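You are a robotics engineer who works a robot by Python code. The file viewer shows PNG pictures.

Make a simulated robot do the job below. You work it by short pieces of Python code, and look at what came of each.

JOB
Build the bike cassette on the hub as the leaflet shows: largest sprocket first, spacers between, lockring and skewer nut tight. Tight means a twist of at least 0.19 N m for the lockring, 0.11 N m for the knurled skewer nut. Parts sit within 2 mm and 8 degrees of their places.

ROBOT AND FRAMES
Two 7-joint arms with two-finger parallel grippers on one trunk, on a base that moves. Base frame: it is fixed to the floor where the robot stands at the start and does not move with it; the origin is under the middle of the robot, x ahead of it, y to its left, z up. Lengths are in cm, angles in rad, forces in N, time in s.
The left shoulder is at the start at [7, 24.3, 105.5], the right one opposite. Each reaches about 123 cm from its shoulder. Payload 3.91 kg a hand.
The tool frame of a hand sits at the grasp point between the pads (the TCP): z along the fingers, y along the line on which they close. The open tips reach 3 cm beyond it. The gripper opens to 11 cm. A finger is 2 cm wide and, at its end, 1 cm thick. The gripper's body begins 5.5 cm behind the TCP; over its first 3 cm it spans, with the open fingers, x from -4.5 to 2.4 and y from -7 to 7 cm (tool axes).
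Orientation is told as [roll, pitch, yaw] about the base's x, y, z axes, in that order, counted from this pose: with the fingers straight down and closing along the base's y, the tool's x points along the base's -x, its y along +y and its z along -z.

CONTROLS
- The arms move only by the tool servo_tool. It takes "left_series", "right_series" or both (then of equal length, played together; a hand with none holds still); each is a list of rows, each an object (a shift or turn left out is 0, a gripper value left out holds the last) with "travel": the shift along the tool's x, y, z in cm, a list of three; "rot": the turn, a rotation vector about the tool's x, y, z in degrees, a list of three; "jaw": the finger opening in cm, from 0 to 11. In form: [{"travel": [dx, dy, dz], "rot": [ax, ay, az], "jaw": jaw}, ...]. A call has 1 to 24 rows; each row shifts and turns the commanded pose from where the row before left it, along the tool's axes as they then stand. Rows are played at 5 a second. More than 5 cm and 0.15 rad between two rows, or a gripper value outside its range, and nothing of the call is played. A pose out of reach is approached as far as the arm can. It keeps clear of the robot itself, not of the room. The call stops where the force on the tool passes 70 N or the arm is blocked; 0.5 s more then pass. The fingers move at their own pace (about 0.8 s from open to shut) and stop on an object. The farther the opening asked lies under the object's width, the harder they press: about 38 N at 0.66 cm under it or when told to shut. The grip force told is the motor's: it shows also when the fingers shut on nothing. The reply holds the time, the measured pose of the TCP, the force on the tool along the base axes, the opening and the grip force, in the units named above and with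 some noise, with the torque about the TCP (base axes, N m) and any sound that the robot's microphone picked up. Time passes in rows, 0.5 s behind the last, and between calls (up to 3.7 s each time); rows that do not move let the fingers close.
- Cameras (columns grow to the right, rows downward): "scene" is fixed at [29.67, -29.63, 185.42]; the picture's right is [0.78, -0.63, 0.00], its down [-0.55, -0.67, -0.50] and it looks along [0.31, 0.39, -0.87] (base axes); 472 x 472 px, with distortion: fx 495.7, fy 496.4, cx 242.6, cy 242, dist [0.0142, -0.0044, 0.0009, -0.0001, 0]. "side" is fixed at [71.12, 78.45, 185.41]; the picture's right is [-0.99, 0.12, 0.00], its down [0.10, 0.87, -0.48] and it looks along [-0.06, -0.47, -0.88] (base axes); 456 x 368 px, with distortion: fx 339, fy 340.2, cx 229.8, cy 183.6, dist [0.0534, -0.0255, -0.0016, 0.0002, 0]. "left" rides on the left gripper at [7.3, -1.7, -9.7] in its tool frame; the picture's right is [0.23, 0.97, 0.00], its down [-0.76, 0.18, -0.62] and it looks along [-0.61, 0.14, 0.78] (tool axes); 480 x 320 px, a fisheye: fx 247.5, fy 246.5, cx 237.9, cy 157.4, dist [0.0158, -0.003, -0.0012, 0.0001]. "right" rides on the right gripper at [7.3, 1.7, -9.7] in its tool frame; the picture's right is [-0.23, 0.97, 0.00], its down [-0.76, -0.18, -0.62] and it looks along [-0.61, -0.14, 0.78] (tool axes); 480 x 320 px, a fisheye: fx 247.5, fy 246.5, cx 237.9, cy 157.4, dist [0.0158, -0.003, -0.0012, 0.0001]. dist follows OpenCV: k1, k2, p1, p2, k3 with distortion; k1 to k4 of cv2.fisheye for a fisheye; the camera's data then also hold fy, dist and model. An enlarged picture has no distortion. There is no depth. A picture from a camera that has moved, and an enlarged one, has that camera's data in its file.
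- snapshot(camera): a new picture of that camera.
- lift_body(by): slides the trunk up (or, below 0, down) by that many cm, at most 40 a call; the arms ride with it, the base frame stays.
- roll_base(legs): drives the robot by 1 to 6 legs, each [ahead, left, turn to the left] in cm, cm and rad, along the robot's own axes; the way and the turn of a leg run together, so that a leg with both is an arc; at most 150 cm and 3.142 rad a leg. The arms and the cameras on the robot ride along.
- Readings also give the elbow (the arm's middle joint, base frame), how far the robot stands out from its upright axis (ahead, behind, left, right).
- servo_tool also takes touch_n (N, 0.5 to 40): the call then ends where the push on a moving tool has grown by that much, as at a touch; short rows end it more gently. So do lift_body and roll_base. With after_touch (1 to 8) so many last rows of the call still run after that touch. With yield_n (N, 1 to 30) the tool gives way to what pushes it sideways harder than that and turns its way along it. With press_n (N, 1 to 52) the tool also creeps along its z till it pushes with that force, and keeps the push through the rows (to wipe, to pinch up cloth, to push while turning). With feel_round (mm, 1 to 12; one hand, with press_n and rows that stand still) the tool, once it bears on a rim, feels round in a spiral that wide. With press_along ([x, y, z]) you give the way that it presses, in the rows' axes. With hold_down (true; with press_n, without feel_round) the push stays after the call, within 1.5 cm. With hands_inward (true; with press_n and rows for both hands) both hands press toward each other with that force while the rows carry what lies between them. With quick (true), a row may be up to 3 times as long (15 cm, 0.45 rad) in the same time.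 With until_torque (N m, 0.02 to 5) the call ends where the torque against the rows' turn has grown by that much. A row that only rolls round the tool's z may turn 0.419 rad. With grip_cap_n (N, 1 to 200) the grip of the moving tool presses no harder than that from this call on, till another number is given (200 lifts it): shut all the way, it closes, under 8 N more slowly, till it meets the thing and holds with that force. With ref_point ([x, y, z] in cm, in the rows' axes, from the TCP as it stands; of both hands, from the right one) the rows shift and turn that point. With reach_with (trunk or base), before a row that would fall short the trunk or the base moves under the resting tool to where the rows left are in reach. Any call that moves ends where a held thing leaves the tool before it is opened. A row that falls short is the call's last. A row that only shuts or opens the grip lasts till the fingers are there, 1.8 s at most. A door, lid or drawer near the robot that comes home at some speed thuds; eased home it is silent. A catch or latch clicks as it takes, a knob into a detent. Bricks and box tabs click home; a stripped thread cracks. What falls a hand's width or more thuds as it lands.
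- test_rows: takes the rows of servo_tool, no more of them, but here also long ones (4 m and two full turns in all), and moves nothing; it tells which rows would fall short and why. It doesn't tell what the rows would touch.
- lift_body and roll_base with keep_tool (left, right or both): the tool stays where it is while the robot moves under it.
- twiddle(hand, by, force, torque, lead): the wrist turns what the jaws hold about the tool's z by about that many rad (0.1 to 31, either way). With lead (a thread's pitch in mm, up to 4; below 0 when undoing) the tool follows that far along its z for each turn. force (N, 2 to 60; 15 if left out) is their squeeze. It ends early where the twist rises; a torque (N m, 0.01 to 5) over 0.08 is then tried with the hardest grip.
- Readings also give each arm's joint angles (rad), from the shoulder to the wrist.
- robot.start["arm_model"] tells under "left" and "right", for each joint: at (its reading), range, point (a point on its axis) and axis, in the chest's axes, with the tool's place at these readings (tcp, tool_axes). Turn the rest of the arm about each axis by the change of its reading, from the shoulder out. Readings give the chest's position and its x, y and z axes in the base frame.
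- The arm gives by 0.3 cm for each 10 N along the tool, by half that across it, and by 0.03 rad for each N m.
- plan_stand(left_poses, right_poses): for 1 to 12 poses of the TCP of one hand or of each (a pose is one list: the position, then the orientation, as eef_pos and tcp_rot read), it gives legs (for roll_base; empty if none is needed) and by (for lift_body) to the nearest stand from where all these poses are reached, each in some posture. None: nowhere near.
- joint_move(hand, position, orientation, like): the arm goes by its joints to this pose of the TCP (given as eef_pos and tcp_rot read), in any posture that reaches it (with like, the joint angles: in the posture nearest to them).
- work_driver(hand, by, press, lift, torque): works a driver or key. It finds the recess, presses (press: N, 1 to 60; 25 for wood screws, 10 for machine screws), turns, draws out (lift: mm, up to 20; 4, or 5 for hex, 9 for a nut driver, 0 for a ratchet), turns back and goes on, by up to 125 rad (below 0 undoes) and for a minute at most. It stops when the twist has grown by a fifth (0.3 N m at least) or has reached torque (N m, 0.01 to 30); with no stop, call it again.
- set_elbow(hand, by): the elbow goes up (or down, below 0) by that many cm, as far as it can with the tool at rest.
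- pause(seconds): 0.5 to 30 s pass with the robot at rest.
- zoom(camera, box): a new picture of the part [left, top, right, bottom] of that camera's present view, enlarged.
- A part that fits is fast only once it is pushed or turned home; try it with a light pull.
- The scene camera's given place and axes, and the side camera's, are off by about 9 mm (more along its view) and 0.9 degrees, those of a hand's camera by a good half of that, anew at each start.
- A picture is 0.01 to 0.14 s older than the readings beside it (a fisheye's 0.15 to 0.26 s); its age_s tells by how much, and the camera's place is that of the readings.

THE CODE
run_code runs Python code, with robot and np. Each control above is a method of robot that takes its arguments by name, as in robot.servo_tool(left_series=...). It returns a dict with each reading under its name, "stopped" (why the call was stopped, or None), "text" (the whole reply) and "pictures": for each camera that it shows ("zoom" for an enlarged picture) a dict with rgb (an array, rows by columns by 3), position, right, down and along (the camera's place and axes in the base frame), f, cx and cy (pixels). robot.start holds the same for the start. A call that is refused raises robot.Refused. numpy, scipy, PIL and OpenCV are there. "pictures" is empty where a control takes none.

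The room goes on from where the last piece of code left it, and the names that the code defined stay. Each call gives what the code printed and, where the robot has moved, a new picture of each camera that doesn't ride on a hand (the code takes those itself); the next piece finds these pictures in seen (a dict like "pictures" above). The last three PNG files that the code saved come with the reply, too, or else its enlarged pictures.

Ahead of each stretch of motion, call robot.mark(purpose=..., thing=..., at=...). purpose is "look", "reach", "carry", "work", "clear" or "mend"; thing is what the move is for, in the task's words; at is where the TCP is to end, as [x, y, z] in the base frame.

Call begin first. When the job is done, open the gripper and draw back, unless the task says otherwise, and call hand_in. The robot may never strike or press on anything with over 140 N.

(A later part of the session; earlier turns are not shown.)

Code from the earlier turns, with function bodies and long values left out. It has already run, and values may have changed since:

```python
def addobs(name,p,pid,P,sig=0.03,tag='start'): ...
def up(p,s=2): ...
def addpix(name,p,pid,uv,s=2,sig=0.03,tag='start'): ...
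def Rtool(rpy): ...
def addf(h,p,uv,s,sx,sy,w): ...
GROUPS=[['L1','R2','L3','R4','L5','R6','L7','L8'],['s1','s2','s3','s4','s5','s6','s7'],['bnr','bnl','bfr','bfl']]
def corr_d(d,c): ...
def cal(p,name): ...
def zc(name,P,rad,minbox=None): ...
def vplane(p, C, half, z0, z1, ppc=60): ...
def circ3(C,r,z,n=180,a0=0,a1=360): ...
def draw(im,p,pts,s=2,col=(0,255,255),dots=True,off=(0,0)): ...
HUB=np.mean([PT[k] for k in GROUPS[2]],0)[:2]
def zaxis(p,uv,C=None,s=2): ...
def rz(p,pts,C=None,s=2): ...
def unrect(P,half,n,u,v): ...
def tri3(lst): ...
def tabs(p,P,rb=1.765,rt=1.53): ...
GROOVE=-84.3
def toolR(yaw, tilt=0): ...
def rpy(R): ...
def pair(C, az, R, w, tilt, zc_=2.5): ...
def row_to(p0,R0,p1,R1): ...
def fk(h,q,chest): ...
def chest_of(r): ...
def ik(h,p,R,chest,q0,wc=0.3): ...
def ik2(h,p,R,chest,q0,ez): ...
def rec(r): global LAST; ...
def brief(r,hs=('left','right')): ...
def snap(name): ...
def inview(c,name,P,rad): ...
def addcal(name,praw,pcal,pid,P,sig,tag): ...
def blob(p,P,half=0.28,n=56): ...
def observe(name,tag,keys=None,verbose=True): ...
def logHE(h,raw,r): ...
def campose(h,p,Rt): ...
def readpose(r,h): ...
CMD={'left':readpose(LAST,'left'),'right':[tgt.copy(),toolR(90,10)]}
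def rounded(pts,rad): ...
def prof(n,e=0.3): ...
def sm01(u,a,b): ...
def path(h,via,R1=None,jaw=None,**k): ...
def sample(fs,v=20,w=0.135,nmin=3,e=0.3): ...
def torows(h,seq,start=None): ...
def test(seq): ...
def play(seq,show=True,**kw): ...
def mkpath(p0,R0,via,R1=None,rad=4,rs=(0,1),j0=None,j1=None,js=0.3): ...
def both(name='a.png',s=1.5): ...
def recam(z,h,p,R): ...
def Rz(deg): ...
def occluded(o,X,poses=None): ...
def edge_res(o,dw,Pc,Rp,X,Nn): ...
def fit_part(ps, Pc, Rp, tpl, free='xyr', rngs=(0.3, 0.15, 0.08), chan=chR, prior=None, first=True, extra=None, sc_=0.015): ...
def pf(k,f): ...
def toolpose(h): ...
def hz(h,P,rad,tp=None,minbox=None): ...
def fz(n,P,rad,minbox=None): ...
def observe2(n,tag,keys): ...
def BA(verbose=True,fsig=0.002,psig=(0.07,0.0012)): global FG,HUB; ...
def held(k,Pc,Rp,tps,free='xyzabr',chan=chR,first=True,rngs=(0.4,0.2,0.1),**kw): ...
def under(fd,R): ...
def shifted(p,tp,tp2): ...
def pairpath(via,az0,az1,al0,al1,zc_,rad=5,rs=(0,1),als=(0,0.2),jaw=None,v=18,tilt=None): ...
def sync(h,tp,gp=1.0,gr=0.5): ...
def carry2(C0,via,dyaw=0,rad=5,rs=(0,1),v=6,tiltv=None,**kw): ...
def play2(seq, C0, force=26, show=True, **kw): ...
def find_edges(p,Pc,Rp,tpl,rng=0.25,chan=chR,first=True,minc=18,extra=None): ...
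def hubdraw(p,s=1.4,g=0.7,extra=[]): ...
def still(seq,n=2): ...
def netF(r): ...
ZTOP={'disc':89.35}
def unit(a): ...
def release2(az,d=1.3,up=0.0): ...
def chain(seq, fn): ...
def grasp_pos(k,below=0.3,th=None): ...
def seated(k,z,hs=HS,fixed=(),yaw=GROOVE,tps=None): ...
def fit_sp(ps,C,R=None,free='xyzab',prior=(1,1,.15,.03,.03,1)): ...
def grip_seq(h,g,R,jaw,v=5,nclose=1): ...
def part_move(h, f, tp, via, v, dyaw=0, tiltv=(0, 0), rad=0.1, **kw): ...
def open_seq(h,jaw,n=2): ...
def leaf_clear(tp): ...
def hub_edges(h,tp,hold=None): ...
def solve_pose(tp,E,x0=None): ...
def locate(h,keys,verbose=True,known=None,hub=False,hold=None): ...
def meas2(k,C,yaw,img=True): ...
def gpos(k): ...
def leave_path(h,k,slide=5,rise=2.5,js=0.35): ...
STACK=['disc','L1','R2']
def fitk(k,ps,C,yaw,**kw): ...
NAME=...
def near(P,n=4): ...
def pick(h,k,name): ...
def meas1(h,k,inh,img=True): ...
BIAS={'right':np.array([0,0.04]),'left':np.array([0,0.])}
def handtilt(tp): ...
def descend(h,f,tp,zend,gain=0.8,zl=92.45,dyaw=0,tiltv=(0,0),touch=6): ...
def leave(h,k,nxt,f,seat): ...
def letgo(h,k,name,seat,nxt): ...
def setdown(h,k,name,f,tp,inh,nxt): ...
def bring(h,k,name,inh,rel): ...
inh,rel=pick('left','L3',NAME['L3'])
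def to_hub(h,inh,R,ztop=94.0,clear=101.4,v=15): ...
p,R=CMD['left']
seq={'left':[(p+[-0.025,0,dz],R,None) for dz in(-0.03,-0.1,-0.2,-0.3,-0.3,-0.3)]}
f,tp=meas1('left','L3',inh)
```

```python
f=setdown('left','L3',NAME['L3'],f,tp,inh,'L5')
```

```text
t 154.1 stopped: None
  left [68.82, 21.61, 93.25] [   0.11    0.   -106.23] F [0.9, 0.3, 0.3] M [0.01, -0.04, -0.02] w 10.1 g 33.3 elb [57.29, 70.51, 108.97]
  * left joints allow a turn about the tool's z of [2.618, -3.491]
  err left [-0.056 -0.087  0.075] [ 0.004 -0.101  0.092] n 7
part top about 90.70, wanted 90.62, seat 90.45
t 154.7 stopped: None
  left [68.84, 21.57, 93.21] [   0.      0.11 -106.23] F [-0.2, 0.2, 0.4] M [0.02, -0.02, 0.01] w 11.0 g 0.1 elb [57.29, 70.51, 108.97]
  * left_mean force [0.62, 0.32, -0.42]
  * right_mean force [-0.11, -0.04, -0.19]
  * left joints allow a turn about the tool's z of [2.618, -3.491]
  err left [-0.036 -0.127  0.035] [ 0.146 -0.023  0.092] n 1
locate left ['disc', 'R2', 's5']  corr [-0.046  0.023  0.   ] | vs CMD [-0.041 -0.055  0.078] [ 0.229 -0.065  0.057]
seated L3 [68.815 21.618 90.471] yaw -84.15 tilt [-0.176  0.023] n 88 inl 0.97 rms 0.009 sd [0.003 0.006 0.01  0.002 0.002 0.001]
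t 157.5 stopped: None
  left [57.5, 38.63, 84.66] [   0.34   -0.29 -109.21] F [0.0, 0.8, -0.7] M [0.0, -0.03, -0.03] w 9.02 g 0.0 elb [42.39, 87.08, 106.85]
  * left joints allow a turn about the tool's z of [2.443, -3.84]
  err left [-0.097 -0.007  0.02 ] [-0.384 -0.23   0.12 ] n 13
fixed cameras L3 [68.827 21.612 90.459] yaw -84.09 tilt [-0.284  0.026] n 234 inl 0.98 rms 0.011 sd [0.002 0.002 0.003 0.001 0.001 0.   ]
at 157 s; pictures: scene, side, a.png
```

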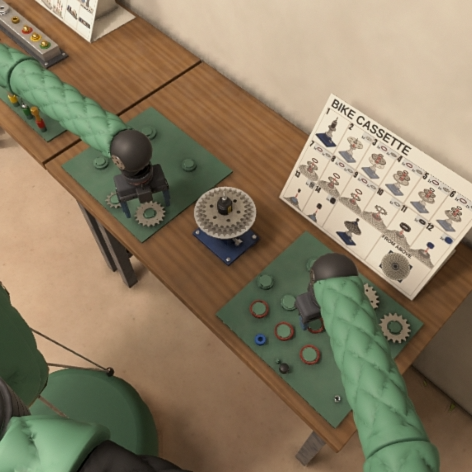

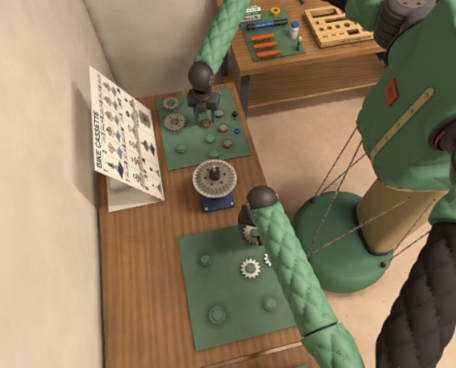

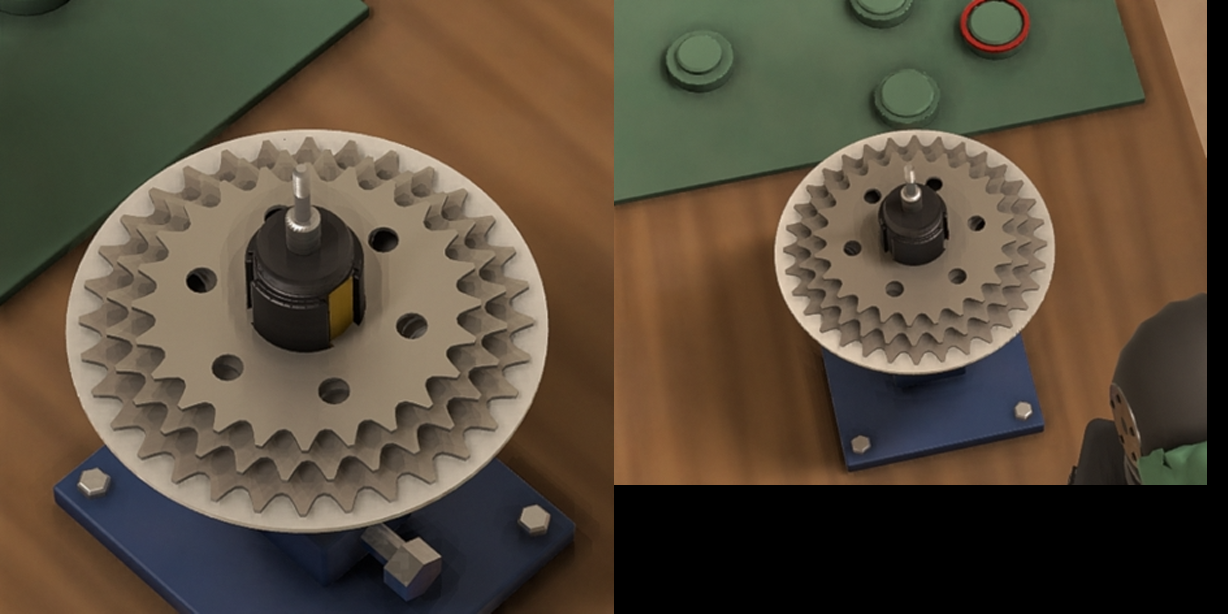

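```python
inh,rel=pick('right','s3','spacer 3')
f,tp=bring('right','s3','spacer 3',inh,rel)
if np.linalg.norm(f['P'][:2]-HUB)<0.14: f=setdown('right','s3','spacer 3',f,tp,inh,'R4')
```

```text
locate right ['s3', 's6', 's7', 's4']  corr [-0.087  0.023  0.03 ] | vs CMD [ 0.061 -0.172 -0.255] [0.2  0.44 0.14]
s3 [69.468 -9.634 79.71 ] yaw -0.00 tilt [ 0.046 -0.144] n 120 inl 1.00 rms 0.006 sd [0.005 0.008 0.019 0.004 0.004]
t 159.2 stopped: None
  right [69.53, -9.68, 82.26] [ 0.29  0.11 72.19] F [-0.2, -0.7, 1.1] M [0.01, 0.04, 0.01] w 4.05 g 18.1 elb [40.97, -47.21, 119.01]
  * left_mean force [0.21, -0.09, 0.09]
  * right_mean force [-0.18, 0.16, 0.57]
  * right joints allow a turn about the tool's z of [3.316, -2.793]
  err right [ 0.062 -0.046  0.07 ] [-0.021  0.308  0.192] n 6
s3 [69.5   -9.67  79.731] yaw -0.00 tilt [-0.055  0.005] n 104 inl 0.95 rms 0.006 sd [0.007 0.011 0.022 0.004 0.004]
in tool [0.021 0.005 2.453] rel yaw -72.18500945634734
t 163.9 stopped: None
  right [68.74, 21.87, 96.66] [ 0.11 -0.11 72.19] F [-0.6, -0.8, 0.1] M [0.02, 0.01, 0.01] w 4.05 g 18.3 elb [59.38, -26.95, 123.71]
  * left_mean force [0.37, 0.3, -0.03]
  * right_mean force [-0.14, 0.14, 0.17]
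  * right joints allow a turn about the tool's z of [2.793, -3.142]
  err right [-0.12   0.188  0.107] [0.144 0.074 0.193] n 22
locate right ['disc', 'L3', 'L5'] hub 65 inl 0.77 shift [ 0.012 -0.008 -0.01 ] corr [ 0.004  0.014 -0.008] | vs CMD [-0.069  0.225  0.061] [0.105 0.061 0.085]
s3 [68.782 21.903 94.136] yaw -0.00 tilt [ 0.347 -0.146] n 90 inl 0.83 rms 0.005 sd [0.007 0.012 0.023 0.005 0.004]
   off [-0.066  0.24 ] in tool [0.01  0.004 2.478]
    scene off [-0.07   0.236] n 41 inl 0.98
t 165.1 stopped: None
  right [68.87, 21.62, 95.58] [ 0.11 -0.11 72.19] F [0.1, 0.2, 0.2] M [-0.01, -0.01, -0.03] w 4.05 g 17.8 elb [58.79, -27.39, 123.27]
  * left_mean force [0.2, -0.09, -0.36]
  * right_mean force [-0.13, 0.18, 0.23]
  * right joints allow a turn about the tool's z of [2.793, -3.142]
  err right [ 0.035 -0.162 -0.168] [0.218 0.117 0.193] n 6
locate right ['disc', 'L3', 'L5'] hub 58 inl 0.62 shift [ 0.019 -0.015 -0.018] corr [-0.06  -0.027  0.043] | vs CMD [ 0.011 -0.103 -0.071] [0.191 0.096 0.094]
s3 [68.832 21.666 93.217] yaw 0.00 tilt [ 0.133 -0.193] n 97 inl 0.77 rms 0.007 sd [0.007 0.011 0.021 0.004 0.004]
   off [-0.016  0.003] in tool [0.021 0.006 2.459]
    scene off [-0.021  0.011] n 41 inl 0.93
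t 167.5 stopped: stopped in row 9 (right hand): the force on the tool changed by as much as was asked; the commanded pose now lies on the row's line, as far along as the tool got
  right [68.79, 21.6, 93.98] [ 0.29  0.34 72.02] F [-2.0, -0.9, -0.5] M [-0.02, 0.04, -0.02] w 4.05 g 17.6 elb [59.18, -26.74, 122.62]
  * right joints allow a turn about the tool's z of [2.793, -3.142]
  * stopped in row 9 (right hand) the force on the tool changed by as much as was asked; the commanded pose now lies on the row's line, as far along as the tool got
  err right [0. 0. 0.] [0. 0. 0.] n 9
part top about 91.53, wanted 91.18, seat 90.74
HELD UP
at 168 s; pictures: scene, side, a.png
```

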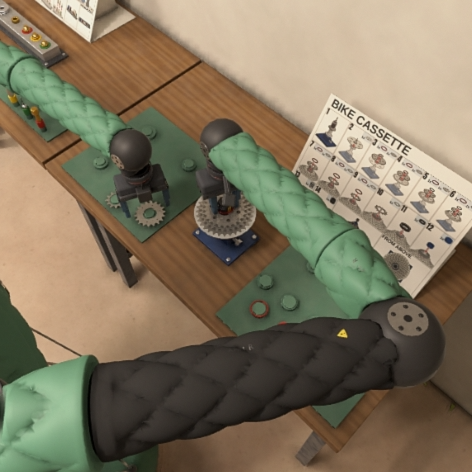

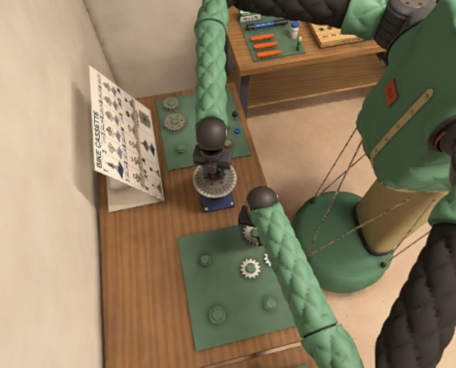

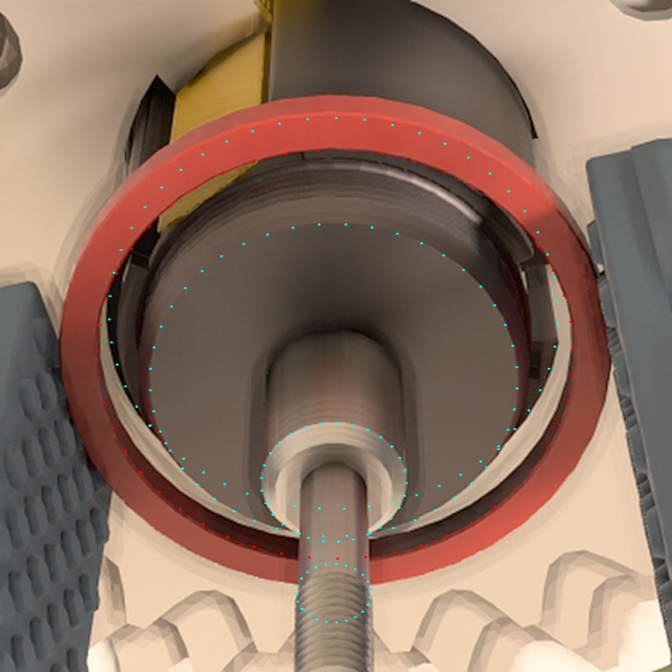

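```python
f,tp=meas1('right','s3',inh); sync('right',tp,1,0)
if np.abs(f['tilt']).max()<4: f=letgo('right','s3','spacer 3',ZTOP['L3']+0.285,'R4')
```

```text
locate right ['disc', 'L3', 'L5'] hub 53 inl 0.87 shift [ 0.019 -0.012 -0.01 ] corr [ 0.02   0.045 -0.032] | vs CMD [ 0.1    0.074 -0.012] [ 0.002 -0.063  0.058]
s3 [68.842 21.614 91.554] yaw -0.02 tilt [-2.75   0.862] n 59 inl 0.66 rms 0.008 sd [0.01  0.015 0.031 0.006 0.006]
   off [-0.006 -0.049] in tool [0.059 0.017 2.414]
t 169.1 stopped: None
  right [68.91, 21.54, 93.97] [ 0.29  0.34 72.02] F [0.4, 0.3, 0.2] M [0.0, 0.03, -0.01] w 4.92 g 0.1 elb [59.11, -26.8, 122.54]
  * left_mean force [-0.22, 0.02, 0.36]
  * right_mean force [-1.06, -0.63, -0.27]
  * right joints allow a turn about the tool's z of [2.793, -3.142]
  err right [ 0.02  -0.134  0.002] [0. 0. 0.] n 1
locate right ['disc', 'L3', 'L5']  corr [-0.079  0.139  0.041] | vs CMD [-0.062  0.023  0.05 ] [-0.01  -0.087  0.05 ]
seated s3 [68.79  21.606 90.784] yaw 0.00 tilt [-0.  0.] n 74 inl 0.88 rms 0.010 sd [0.005 0.008 0.02 ]
t 173.6 stopped: None
  right [81.91, -11.64, 84.62] [-0.17 -0.17 74.08] F [0.3, -1.0, 0.0] M [-0.01, 0.02, -0.02] w 10.18 g 0.2 elb [45.39, -43.66, 119.86]
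  * right joints allow a turn about the tool's z of [3.491, -2.443]
  err right [ 0.17   0.103 -0.02 ] [ 0.118 -0.212 -0.146] n 18
fixed cameras s3 [68.811 21.629 90.747] yaw 0.00 tilt [-0.  0.] n 119 inl 0.93 rms 0.013 sd [0.003 0.003 0.005]
fixed cameras L3 [68.829 21.613 90.456] yaw -84.10 tilt [-0.289 -0.008] n 224 inl 0.89 rms 0.011 sd [0.002 0.002 0.004 0.001 0.001 0.   ]
at 174 s; pictures: scene, side, a.png
```

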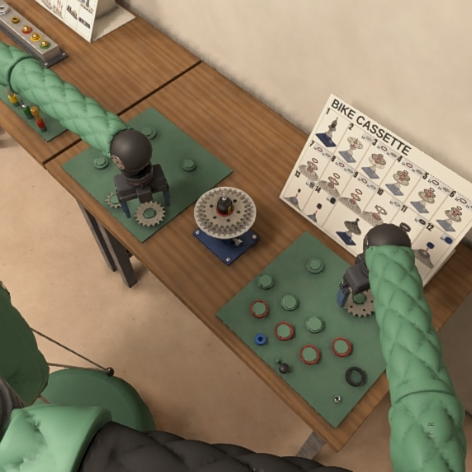

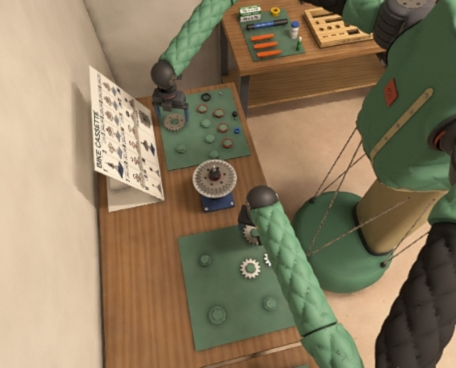

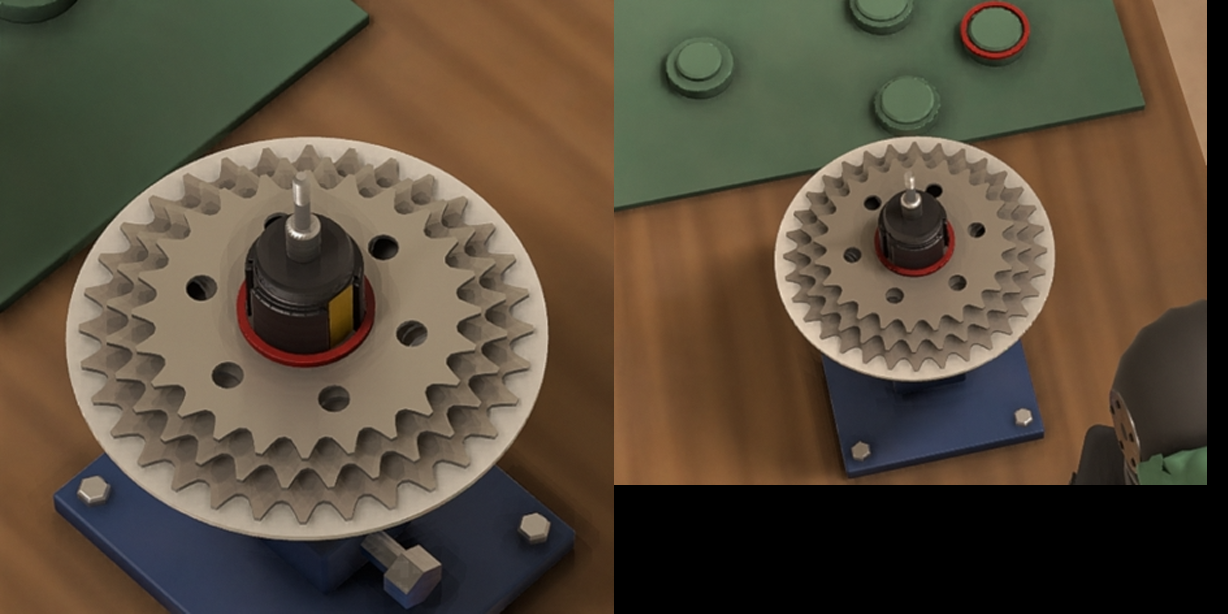

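```python
def enter(h,k,f,tp,inh,zt=92.76):
    sync(h,tp,1,0); p,R=CMD[h]; C=f['P']; d=np.r_[0.9*(HUB-C[:2])+0.5*BIAS[h],0]; Q=Rz(0.7*(GROOVE-f['yaw']))
    dz=zt-C[2]; seq={h:[(C+d+Q@(p-C)+[0,0,dz*u],Q@R,None) for u in(0.05,0.2,0.45,0.75,1,1,1)]}
    r=play(seq); f,tp=meas1(h,k,inh); return f,tp,r[h+'_mean force'][2]
inh,rel=pick('right','R4',NAME['R4'])
f,tp=bring('right','R4',NAME['R4'],inh,rel)
f,tp,Fz=enter('right','R4',f,tp,inh); print(Fz)
if Fz<2: f=setdown('right','R4',NAME['R4'],f,tp,inh,'s4')
```

```text
locate right ['R4', 'R6']  corr [-0.085  0.029 -0.009] | vs CMD [0.101 0.023 0.015] [ 0.202 -0.18  -0.113]
R4 [ 81.745 -11.733  79.611] yaw -84.30 tilt [-0.047 -0.113] n 146 inl 1.00 rms 0.004 sd [0.003 0.005 0.012 0.002 0.002 0.001]
t 175.7 stopped: None
  right [81.76, -11.75, 82.13] [ 0.06 -0.17 74.08] F [-0.5, 0.8, -0.5] M [0.02, -0.02, 0.0] w 8.9 g 29.6 elb [45.61, -43.19, 118.48]
  * left_mean force [0.33, -0.18, -0.18]
  * right_mean force [0.1, 0.21, -0.05]
  * right joints allow a turn about the tool's z of [3.491, -2.443]
  err right [ 0.015 -0.017 -0.01 ] [ 0.181  0.008 -0.145] n 6
R4 [ 81.868 -11.799  79.59 ] yaw -84.35 tilt [-0.042 -0.049] n 142 inl 0.98 rms 0.004 sd [0.004 0.006 0.01  0.002 0.002 0.001]
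in tool [ 0.04  -0.004  2.507] rel yaw -158.43606300676583
t 181.1 stopped: None
  right [68.78, 21.59, 96.59] [ 0.06 -0.06 74.08] F [-0.6, 0.4, -1.0] M [0.03, 0.04, 0.01] w 8.9 g 30.2 elb [59.11, -27.32, 124.49]
  * left_mean force [-0.01, 0.1, 0.13]
  * right_mean force [0.04, 0.25, -0.83]
  * right joints allow a turn about the tool's z of [2.793, -3.142]
  err right [-0.075 -0.113 -0.017] [ 0.071  0.039 -0.053] n 24
locate right ['disc', 'L3', 'L5'] hub 65 inl 0.89 shift [ 0.024 -0.007 -0.007] corr [-0.002  0.139  0.065] | vs CMD [0.005 0.024 0.069] [ 0.141  0.044 -0.077]
R4 [68.849 21.689 94.183] yaw -84.38 tilt [-0.197 -0.031] n 162 inl 0.99 rms 0.007 sd [0.005 0.007 0.013 0.002 0.002 0.001]
   off [0.001 0.025] in tool [ 0.046 -0.003  2.494]
    scene off [-0.077 -0.073] n 70 inl 0.91
    side off [-0.07  -0.052] n 53 inl 0.83
t 182.4 stopped: None
  right [68.9, 21.59, 95.55] [ 0.06 -0.06 74.08] F [0.6, 1.0, -0.7] M [0.01, 0.02, 0.02] w 8.9 g 29.7 elb [59.19, -27.17, 123.46]
  * left_mean force [0.42, 0.44, 0.08]
  * right_mean force [0.01, 0.07, -1.06]
  * right joints allow a turn about the tool's z of [2.793, -3.142]
  err right [ 0.04  -0.154 -0.104] [-0.067  0.018 -0.137] n 6
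locate right ['disc', 'L3', 'L5'] hub 54 inl 0.57 shift [ 0.008 -0.017 -0.036] corr [-0.091  0.072  0.04 ] | vs CMD [-0.058 -0.078 -0.112] [ 0.071  0.037 -0.158]
R4 [68.793 21.633 93.045] yaw -84.37 tilt [-0.084 -0.047] n 156 inl 0.99 rms 0.005 sd [0.004 0.006 0.012 0.002 0.002 0.001]
   off [-0.055 -0.031] in tool [ 0.043 -0.005  2.497]
    scene off [-0.034  0.   ] n 82 inl 0.96
    side off [-0.05  -0.034] n 58 inl 0.78
t 183.9 stopped: None
  right [68.94, 21.74, 95.32] [ 0.06 -0.06 74.08] F [-0.2, -0.8, -1.1] M [-0.04, -0.01, 0.01] w 8.9 g 29.8 elb [59.03, -27.0, 123.35]
  * left_mean force [0.25, 0.12, -0.27]
  * right_mean force [0.26, 0.08, -0.49]
  * right joints allow a turn about the tool's z of [2.793, -3.142]
  err right [0.088 0.026 0.063] [-0.067  0.018 -0.189] n 7
locate right ['disc', 'L3', 'L5'] hub 54 inl 0.65 shift [ 0.007 -0.026 -0.056] corr [-0.092 -0.041  0.007] | vs CMD [ 0.002 -0.001  0.068] [ 0.061  0.077 -0.265]
R4 [68.84  21.675 92.833] yaw -84.43 tilt [-0.105  0.063] n 157 inl 0.98 rms 0.006 sd [0.004 0.006 0.012 0.002 0.002 0.001]
   off [-0.007  0.012] in tool [ 0.047 -0.004  2.492]
    scene off [0.026 0.074] n 84 inl 0.93
    side off [0.004 0.024] n 60 inl 0.67
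-0.49
t 185.7 stopped: stopped in row 7 (right hand): the force on the tool changed by as much as was asked; the commanded pose now lies on the row's line, as far along as the tool got
  right [68.98, 21.68, 94.53] [ 0.06  0.   74.6 ] F [-1.1, -2.7, -1.7] M [-0.04, 0.03, -0.01] w 8.9 g 29.7 elb [59.15, -26.84, 123.01]
  * right joints allow a turn about the tool's z of [2.793, -3.142]
  * stopped in row 7 (right hand) the force on the tool changed by as much as was asked; the commanded pose now lies on the row's line, as far along as the tool got
  err right [0. 0. 0.] [0. 0. 0.] n 7
part top about 92.02, wanted 91.13, seat 90.91
HELD UP
at 186 s; pictures: scene, side, a.png
```

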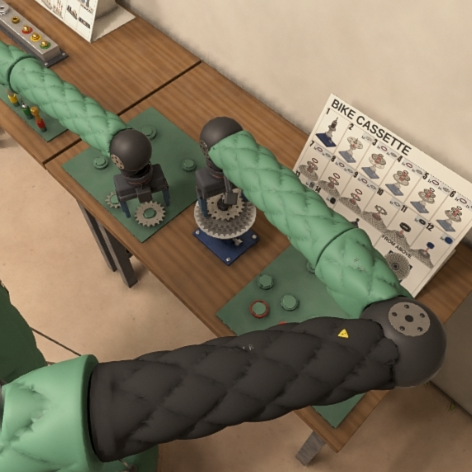

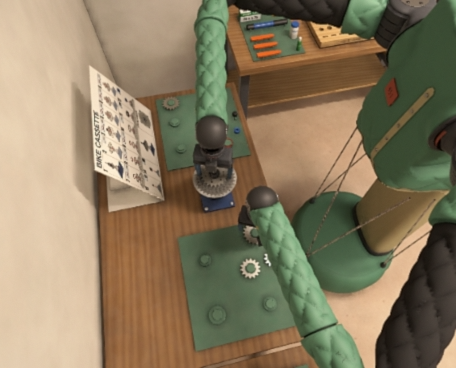

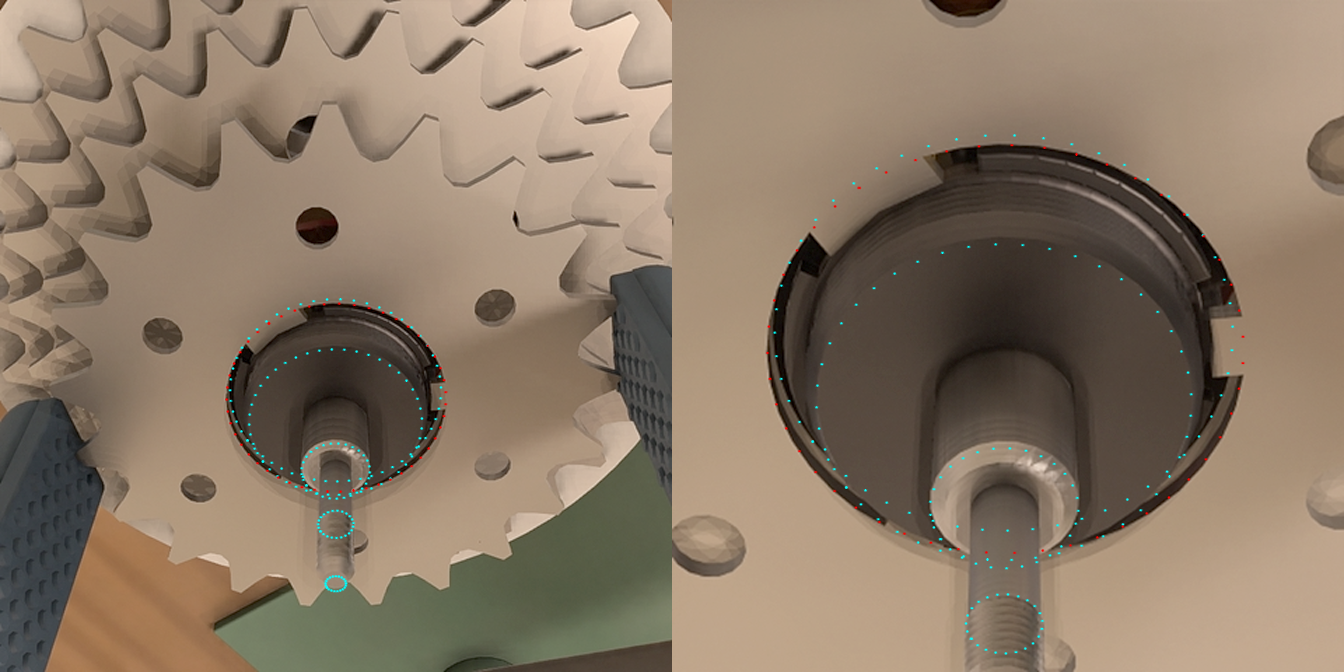

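```python
BIAS['right']=np.array([0,0.0])
def slide_on(h,k,name,inh,nxt):
    F=np.array(LAST[h+'_wrist_force']); f,tp=meas1(h,k,inh,img=False); sync(h,tp,1,0); p,R=CMD[h]
    top=ZTOP[STACK[-1]]; sp=k in GROUPS[1]; seat=top+(0.285 if sp else 0.46); zend=max(top+0.18+3-inh[2],seat+0.02)
    d=np.r_[np.clip(F[:2]*0.03,-0.1,0.1),0]; dz=zend-f['P'][2]; n=max(2,int(np.ceil(-dz/0.3)))
    r=play({h:[(p+d+[0,0,dz*(i+0.3)/(n+0.3)],R,None) for i in range(n+1)]},touch_n=10)
    z=r[h+'_eef_pos'][2]-inh[2]; print('part top about %.2f, wanted %.2f, seat %.2f'%(z,zend,seat))
    if z>zend+0.4 or r[h+'_wrist_force'][2]>6: print('HELD UP'); return None
    return letgo(h,k,name,seat,nxt)
f=slide_on('right','R4',NAME['R4'],inh,'s4')
```

```text
locate right ['disc', 'L3', 'L5'] hub 57 inl 0.91 shift [ 0.02  -0.01  -0.009] corr [-0.069  0.034  0.069] | vs CMD [-0.099  0.015 -0.022] [ 0.003  0.102 -0.013]
R4 [68.869 21.661 92.003] yaw -83.76 tilt [-6.573  1.884] n 136 inl 0.92 rms 0.011 sd [0.004 0.006 0.012 0.002 0.002 0.001]
   off [ 0.021 -0.002] in tool [ 0.035 -0.004  2.505]
    scene off [0.025 0.019] n 76 inl 0.96
    side off [0.014 0.026] n 50 inl 0.94
t 186.9 stopped: None
  right [68.91, 21.69, 93.56] [ 0.06 -0.11 74.6 ] F [0.2, 1.2, 1.0] M [0.04, 0.0, -0.03] w 8.9 g 30.0 elb [59.17, -27.14, 122.26]
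  * right joints allow a turn about the tool's z of [2.793, -3.142]
  err right [ 0.062  0.076 -0.073] [ 0.11 -0.03  0.  ] n 4
part top about 91.05, wanted 91.13, seat 90.91
t 187.7 stopped: None
  right [68.93, 21.73, 93.52] [-0.11  0.   74.66] F [0.6, 0.6, -0.9] M [0.0, 0.02, 0.01] w 9.79 g 0.0 elb [59.3, -26.96, 122.36]
  * left_mean force [-0.23, 0.23, -0.02]
  * right_mean force [0.18, 0.09, 0.36]
  * right joints allow a turn about the tool's z of [2.793, -3.142]
  err right [ 0.082  0.116 -0.113] [-0.046 -0.166  0.057] n 1
locate right ['disc', 'L5']  corr [-0.035  0.021  0.028] | vs CMD [-0.014  0.118 -0.085] [-0.096 -0.229 -0.022]
seated R4 [68.856 21.633 90.934] yaw -83.87 tilt [-0.275 -0.141] n 114 inl 0.96 rms 0.007 sd [0.004 0.006 0.011 0.002 0.002 0.001]
t 192.4 stopped: None
  right [70.09, -17.33, 84.63] [ 0.06 -0.23 72.19] F [0.0, 0.8, 0.0] M [0.0, 0.05, 0.01] w 5.35 g 0.1 elb [35.49, -50.34, 120.93]
  * right joints allow a turn about the tool's z of [3.316, -2.618]
  err right [-0.12  -0.124 -0.06 ] [ 0.236 -0.016  0.193] n 19
fixed cameras R4 [68.873 21.63  90.934] yaw -83.85 tilt [-0.501  0.035] n 212 inl 0.96 rms 0.011 sd [0.002 0.002 0.003 0.001 0.001 0.001]
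at 192 s; pictures: scene, side, a.png
```

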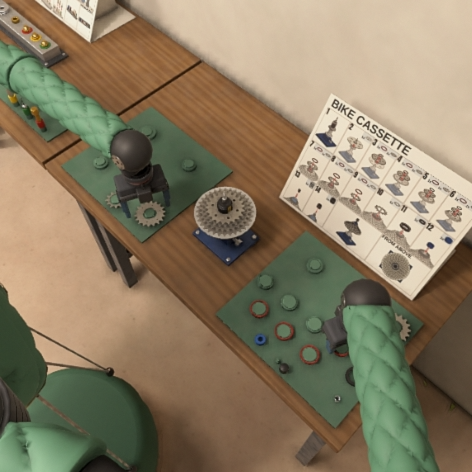

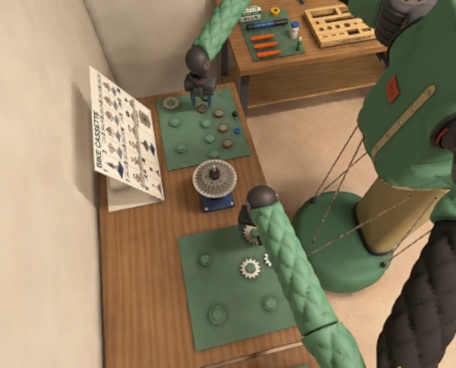

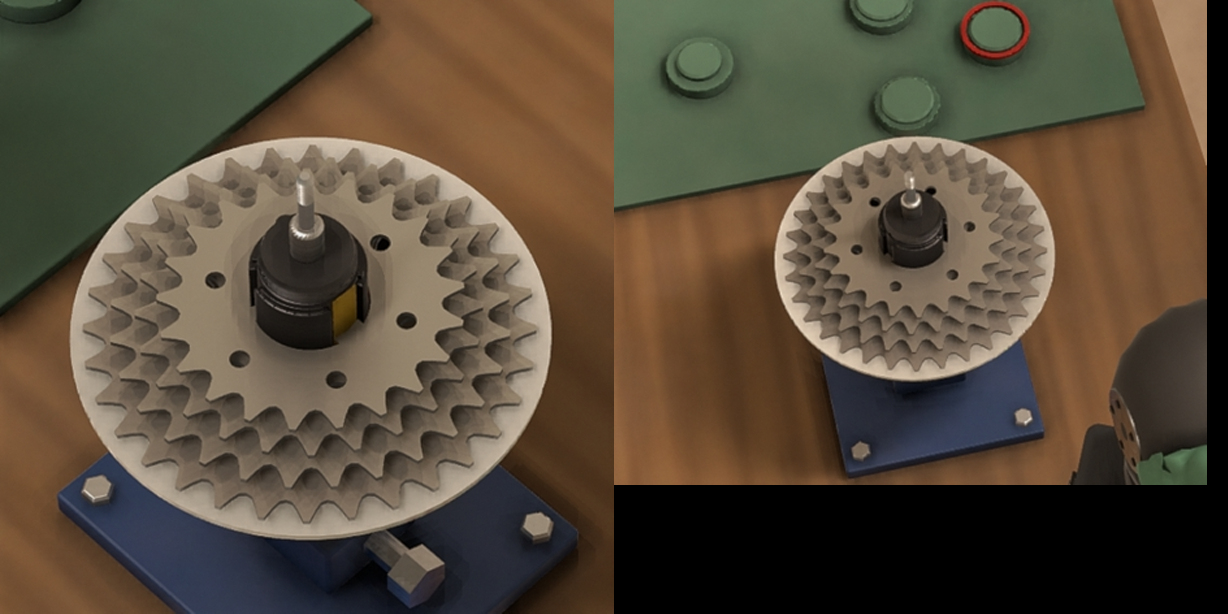

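```python
def spacer(k,name,nxt):
    global inh,f,tp
    inh,rel=pick('right',k,name); f,tp=bring('right',k,name,inh,rel)
    assert np.linalg.norm(f['P'][:2]-HUB)<0.15
    return setdown('right',k,name,f,tp,inh,nxt)
f=spacer('s4','spacer 4','s5')
```

```text
locate right ['s4', 's7', 's6', 'R6']  corr [-0.06  -0.114  0.011] | vs CMD [-0.153 -0.171 -0.001] [ 0.193 -0.073  0.107]
s4 [ 70.209 -17.22   79.757] yaw -0.00 tilt [-0.051  0.046] n 120 inl 1.00 rms 0.004 sd [0.005 0.008 0.018 0.004 0.004]
t 194.3 stopped: None
  right [70.28, -17.15, 82.27] [ 0.06 -0.23 71.62] F [0.5, -0.5, -0.3] M [0.01, 0.01, 0.0] w 4.03 g 19.2 elb [36.31, -49.7, 119.9]
  * left_mean force [-0.17, 0.25, -0.18]
  * right_mean force [0.13, 0.23, 0.38]
  * right joints allow a turn about the tool's z of [3.316, -2.618]
  err right [0.071 0.07  0.08 ] [ 0.236 -0.017 -0.38 ] n 6
s4 [ 70.265 -17.31   79.8  ] yaw 0.00 tilt [-0.061 -0.033] n 104 inl 0.97 rms 0.005 sd [0.006 0.01  0.02  0.004 0.004]
in tool [0.185 0.004 2.481] rel yaw -71.64744057805052
t 201.4 stopped: None
  right [69.21, 21.91, 96.53] [ 0.06 -0.11 71.62] F [0.1, 0.5, -0.4] M [0.0, -0.01, 0.01] w 4.03 g 18.6 elb [58.86, -26.99, 122.99]
  * left_mean force [0.1, -0.23, 0.02]
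  * right_mean force [-0.12, -0.08, 0.27]
  * right joints allow a turn about the tool's z of [2.793, -3.142]
  err right [ 0.302  0.072 -0.051] [ 0.127  0.019 -0.38 ] n 25
locate right ['disc', 'R4', 'L5'] hub 65 inl 0.86 shift [ 0.021 -0.013 -0.016] corr [-0.062  0.011  0.161] | vs CMD [0.229 0.073 0.121] [ 0.187  0.05  -0.386]
s4 [69.079 21.756 94.194] yaw 0.00 tilt [-0.083 -0.124] n 88 inl 0.80 rms 0.006 sd [0.007 0.01  0.022 0.004 0.003]
   off [0.232 0.093] in tool [0.173 0.001 2.508]
    scene off [0.206 0.05 ] n 43 inl 0.95
t 202.6 stopped: None
  right [68.92, 21.87, 95.67] [-0.29  0.11 71.62] F [-0.6, 0.0, 0.3] M [-0.01, -0.03, 0.01] w 4.03 g 18.8 elb [59.38, -26.97, 122.31]
  * left_mean force [0.45, 0.15, -0.36]
  * right_mean force [0.5, -0.41, 0.67]
  * right joints allow a turn about the tool's z of [2.793, -3.142]
  err right [-0.054  0.018 -0.108] [-0.067 -0.202 -0.38 ] n 6
locate right ['disc', 'R4', 'L5'] hub 57 inl 0.61 shift [ 0.013 -0.015 -0.014] corr [-0.105 -0.029  0.042] | vs CMD [-0.099 -0.035 -0.042] [-0.042 -0.258 -0.417]
s4 [68.827 21.635 93.25 ] yaw 0.01 tilt [-0.584 -0.354] n 96 inl 0.78 rms 0.004 sd [0.007 0.01  0.021 0.004 0.004]
   off [-0.021 -0.028] in tool [0.185 0.003 2.486]
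    scene off [-0.027  0.007] n 41 inl 0.95
t 204.6 stopped: None
  right [68.99, 21.83, 93.94] [ 0.23  0.17 71.56] F [-2.3, -2.1, -0.1] M [-0.03, 0.02, -0.03] w 4.03 g 18.9 elb [59.15, -27.2, 121.32]
  * right joints allow a turn about the tool's z of [2.793, -3.142]
  err right [ 0.09  -0.005 -0.169] [-0.065  0.131 -0.438] n 8
part top about 91.46, wanted 91.62, seat 91.21
t 205.4 stopped: None
  right [69.06, 21.82, 94.08] [ 0.23  0.23 71.56] F [0.0, -0.1, 0.3] M [0.0, 0.0, -0.02] w 5.41 g 0.1 elb [59.17, -27.01, 121.44]
  * left_mean force [-0.04, 0.1, 0.11]
  * right_mean force [-0.89, -1.2, 0.26]
  * right joints allow a turn about the tool's z of [2.793, -3.142]
  err right [ 0.16  -0.015 -0.029] [-0.12   0.149 -0.438] n 1
locate right ['disc', 'R4', 'L5']  corr [-0.109  0.033  0.024] | vs CMD [ 0.024  0.052 -0.055] [-0.107  0.132 -0.409]
seated s4 [68.786 21.666 91.265] yaw 0.00 tilt [-0.  0.] n 73 inl 0.84 rms 0.009 sd [0.005 0.007 0.018]
t 208.8 stopped: None
  right [62.18, 0.98, 84.5] [-0.23  0.11 72.14] F [-0.4, 0.7, -0.6] M [0.03, -0.02, -0.01] w 5.42 g 0.1 elb [44.83, -43.98, 118.3]
  * right joints allow a turn about the tool's z of [2.967, -3.142]
  err right [ 0.028 -0.113 -0.19 ] [-0.18  -0.183  0.136] n 13
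fixed cameras s4 [68.807 21.689 91.208] yaw 0.00 tilt [-0.  0.] n 129 inl 0.92 rms 0.013 sd [0.003 0.003 0.005]
fixed cameras R4 [68.871 21.634 90.937] yaw -83.87 tilt [-0.497  0.044] n 205 inl 0.86 rms 0.013 sd [0.002 0.002 0.004 0.001 0.001 0.001]
at 209 s; pictures: scene, side, a.png
```

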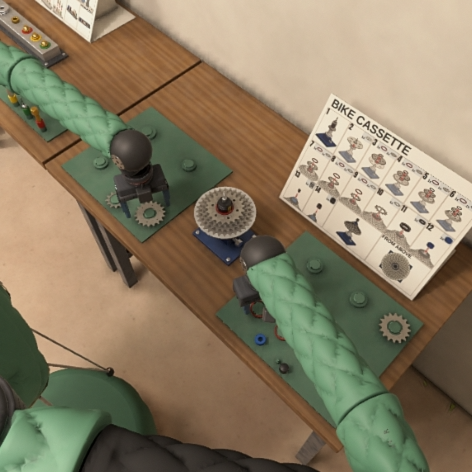

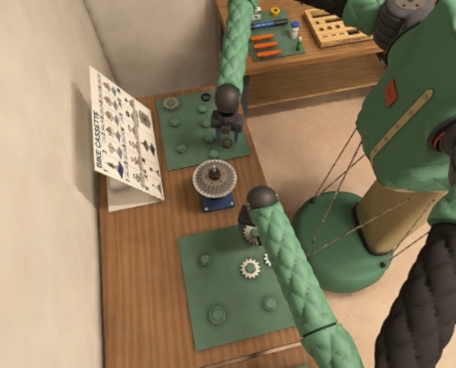

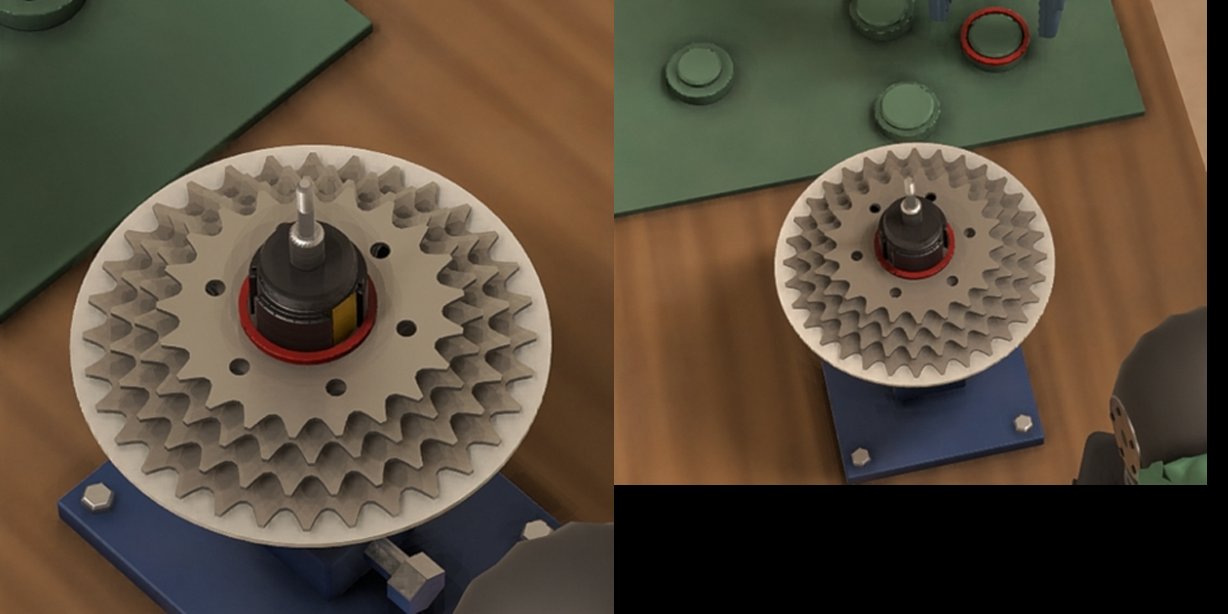

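```python
def sprocket(h,k,nxt):
    global inh,f,tp
    inh,rel=pick(h,k,NAME[k]); f,tp=bring(h,k,NAME[k],inh,rel)
    assert np.linalg.norm(f['P'][:2]-HUB)<0.15
    f,tp,Fz=enter(h,k,f,tp,inh); print('Fz',Fz)
    if Fz<2 and np.abs(f['tilt']).max()<1.5: return setdown(h,k,NAME[k],f,tp,inh,nxt)
    print('CAUGHT')
res=sprocket('left','L5','L7')
```

```text
locate left ['L5', 'L8']  corr [-0.023  0.062 -0.085] | vs CMD [-0.109  0.076 -0.024] [-0.446 -0.135  0.077]
L5 [57.6   38.633 79.617] yaw -109.30 tilt [-0.039  0.024] n 131 inl 1.00 rms 0.005 sd [0.002 0.007 0.013 0.002 0.002 0.001]
t 211.4 stopped: None
  left [57.61, 38.62, 82.04] [   0.29   -0.34 -109.21] F [-0.1, 1.2, 3.6] M [0.02, -0.07, 0.05] w 7.67 g 29.7 elb [42.89, 86.6, 106.04]
  * left_mean force [-0.1, -0.09, 1.03]
  * right_mean force [-0.18, -0.26, -0.05]
  * left joints allow a turn about the tool's z of [2.618, -3.84]
  err left [ 0.01  -0.013 -0.1  ] [-0.419 -0.157  0.12 ] n 6
L5 [57.639 38.561 79.615] yaw -109.30 tilt [0.064 0.146] n 129 inl 0.99 rms 0.005 sd [0.002 0.007 0.011 0.002 0.002 0.001]
in tool [-0.025 -0.015  2.453] rel yaw -0.07363101667594663
t 215.8 stopped: None
  left [68.73, 21.6, 96.53] [  0.    -0.11 -84.  ] F [0.2, 0.2, -0.9] M [0.0, 0.01, -0.03] w 7.67 g 30.1 elb [57.18, 70.33, 109.84]
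  * left_mean force [-0.28, -0.14, -0.71]
  * right_mean force [-0.14, -0.12, 0.05]
  * left joints allow a turn about the tool's z of [2.967, -3.142]
  err left [-0.131 -0.09  -0.023] [-0.114 -0.012  0.231] n 19
locate left ['disc', 'R4', 's5', 's6'] hub 63 inl 0.79 shift [ 0.02  -0.003  0.008] corr [ 0.007 -0.011 -0.045] | vs CMD [-0.052  0.014 -0.076] [0.006 0.041 0.216]
L5 [68.788 21.685 94.035] yaw -84.08 tilt [0.398 0.46 ] n 145 inl 0.97 rms 0.008 sd [0.004 0.009 0.015 0.002 0.002 0.001]
   off [-0.06   0.022] in tool [-0.017 -0.02   2.442]
    scene off [-0.087  0.049] n 36 inl 0.86
t 217.1 stopped: None
  left [68.93, 21.59, 95.7] [  0.34  -0.46 -84.45] F [1.1, -0.3, -0.1] M [0.02, -0.01, 0.01] w 7.67 g 30.2 elb [57.39, 70.45, 109.37]
  * left_mean force [-0.18, -0.28, -0.36]
  * right_mean force [0.16, -0.04, -0.17]
  * left joints allow a turn about the tool's z of [2.967, -3.142]
  err left [ 0.093 -0.111  0.098] [-0.143 -0.066 -0.003] n 6
locate left ['disc', 'R4', 's5'] hub 62 inl 0.69 shift [0.025 0.001 0.009] corr [-0.064  0.118  0.015] | vs CMD [ 0.029 -0.002  0.084] [ 0.015  0.003 -0.103]
L5 [68.863 21.665 93.239] yaw -84.59 tilt [0.112 0.034] n 150 inl 0.97 rms 0.007 sd [0.003 0.008 0.013 0.002 0.002 0.001]
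   off [0.015 0.002] in tool [-0.021 -0.019  2.447]
    scene off [ 0.013 -0.022] n 40 inl 0.90
t 218.6 stopped: None
  left [68.88, 21.61, 95.18] [  0.34  -0.34 -83.94] F [0.5, 0.4, -0.5] M [0.03, 0.0, 0.0] w 7.67 g 29.4 elb [57.15, 70.68, 109.11]
  * left_mean force [0.58, 0.98, -0.9]
  * right_mean force [-0.15, 0.1, -0.07]
  * left joints allow a turn about the tool's z of [2.967, -3.142]
  err left [ 0.028 -0.087 -0.027] [-0.029 -0.055  0.307] n 7
locate left ['disc', 'R4', 's5', 's6'] hub 66 inl 0.79 shift [0.02  0.    0.006] corr [-0.095  0.038  0.061] | vs CMD [-0.002 -0.025 -0.025] [0.076 0.028 0.212]
L5 [68.847 21.639 92.735] yaw -84.14 tilt [0.714 0.353] n 147 inl 0.93 rms 0.012 sd [0.003 0.008 0.013 0.003 0.003 0.001]
   off [-0.001 -0.024] in tool [-0.023 -0.019  2.446]
    scene off [-0.003 -0.041] n 43 inl 0.91
Fz -0.9
t 220.1 stopped: None
  left [68.89, 21.68, 94.16] [  0.34  -0.34 -83.94] F [0.6, -0.1, -0.2] M [0.0, -0.03, -0.02] w 7.67 g 30.0 elb [57.04, 70.41, 108.39]
  * left joints allow a turn about the tool's z of [2.967, -3.142]
  err left [ 0.031 -0.007  0.063] [-0.15  -0.232  0.422] n 5
part top about 91.71, wanted 91.65, seat 91.38
t 220.9 stopped: None
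  left [68.92, 21.65, 94.11] [  0.11  -0.17 -84.34] F [0.0, 0.0, 0.1] M [-0.01, 0.02, 0.02] w 8.55 g 0.0 elb [57.04, 70.41, 108.39]
  * left_mean force [0.12, 0.15, -0.04]
  * right_mean force [-0.08, 0.2, 0.2]
  * left joints allow a turn about the tool's z of [2.967, -3.142]
  err left [ 0.061 -0.037  0.013] [-0.002  0.014  0.02 ] n 1
locate left ['disc', 's5']  corr [-0.053 -0.009  0.057] | vs CMD [-0.004 -0.037  0.065] [ 0.063 -0.059  0.053]
seated L5 [68.83  21.627 91.403] yaw -84.61 tilt [-0.264  0.055] n 93 inl 0.97 rms 0.008 sd [0.004 0.008 0.014 0.003 0.002 0.001]
t 224.8 stopped: None
  left [60.93, 49.89, 84.72] [ -0.06  -0.34 -49.16] F [0.6, 0.1, 0.3] M [0.0, -0.02, 0.02] w 7.45 g 0.1 elb [35.16, 92.99, 109.61]
  * left joints allow a turn about the tool's z of [3.316, -2.793]
  err left [-0.057 -0.146  0.08 ] [-0.298 -0.181  0.157] n 15
fixed cameras L5 [68.842 21.623 91.403] yaw -84.59 tilt [-0.416  0.059] n 177 inl 0.95 rms 0.010 sd [0.002 0.002 0.004 0.002 0.001 0.001]
at 225 s; pictures: scene, side, a.png
```

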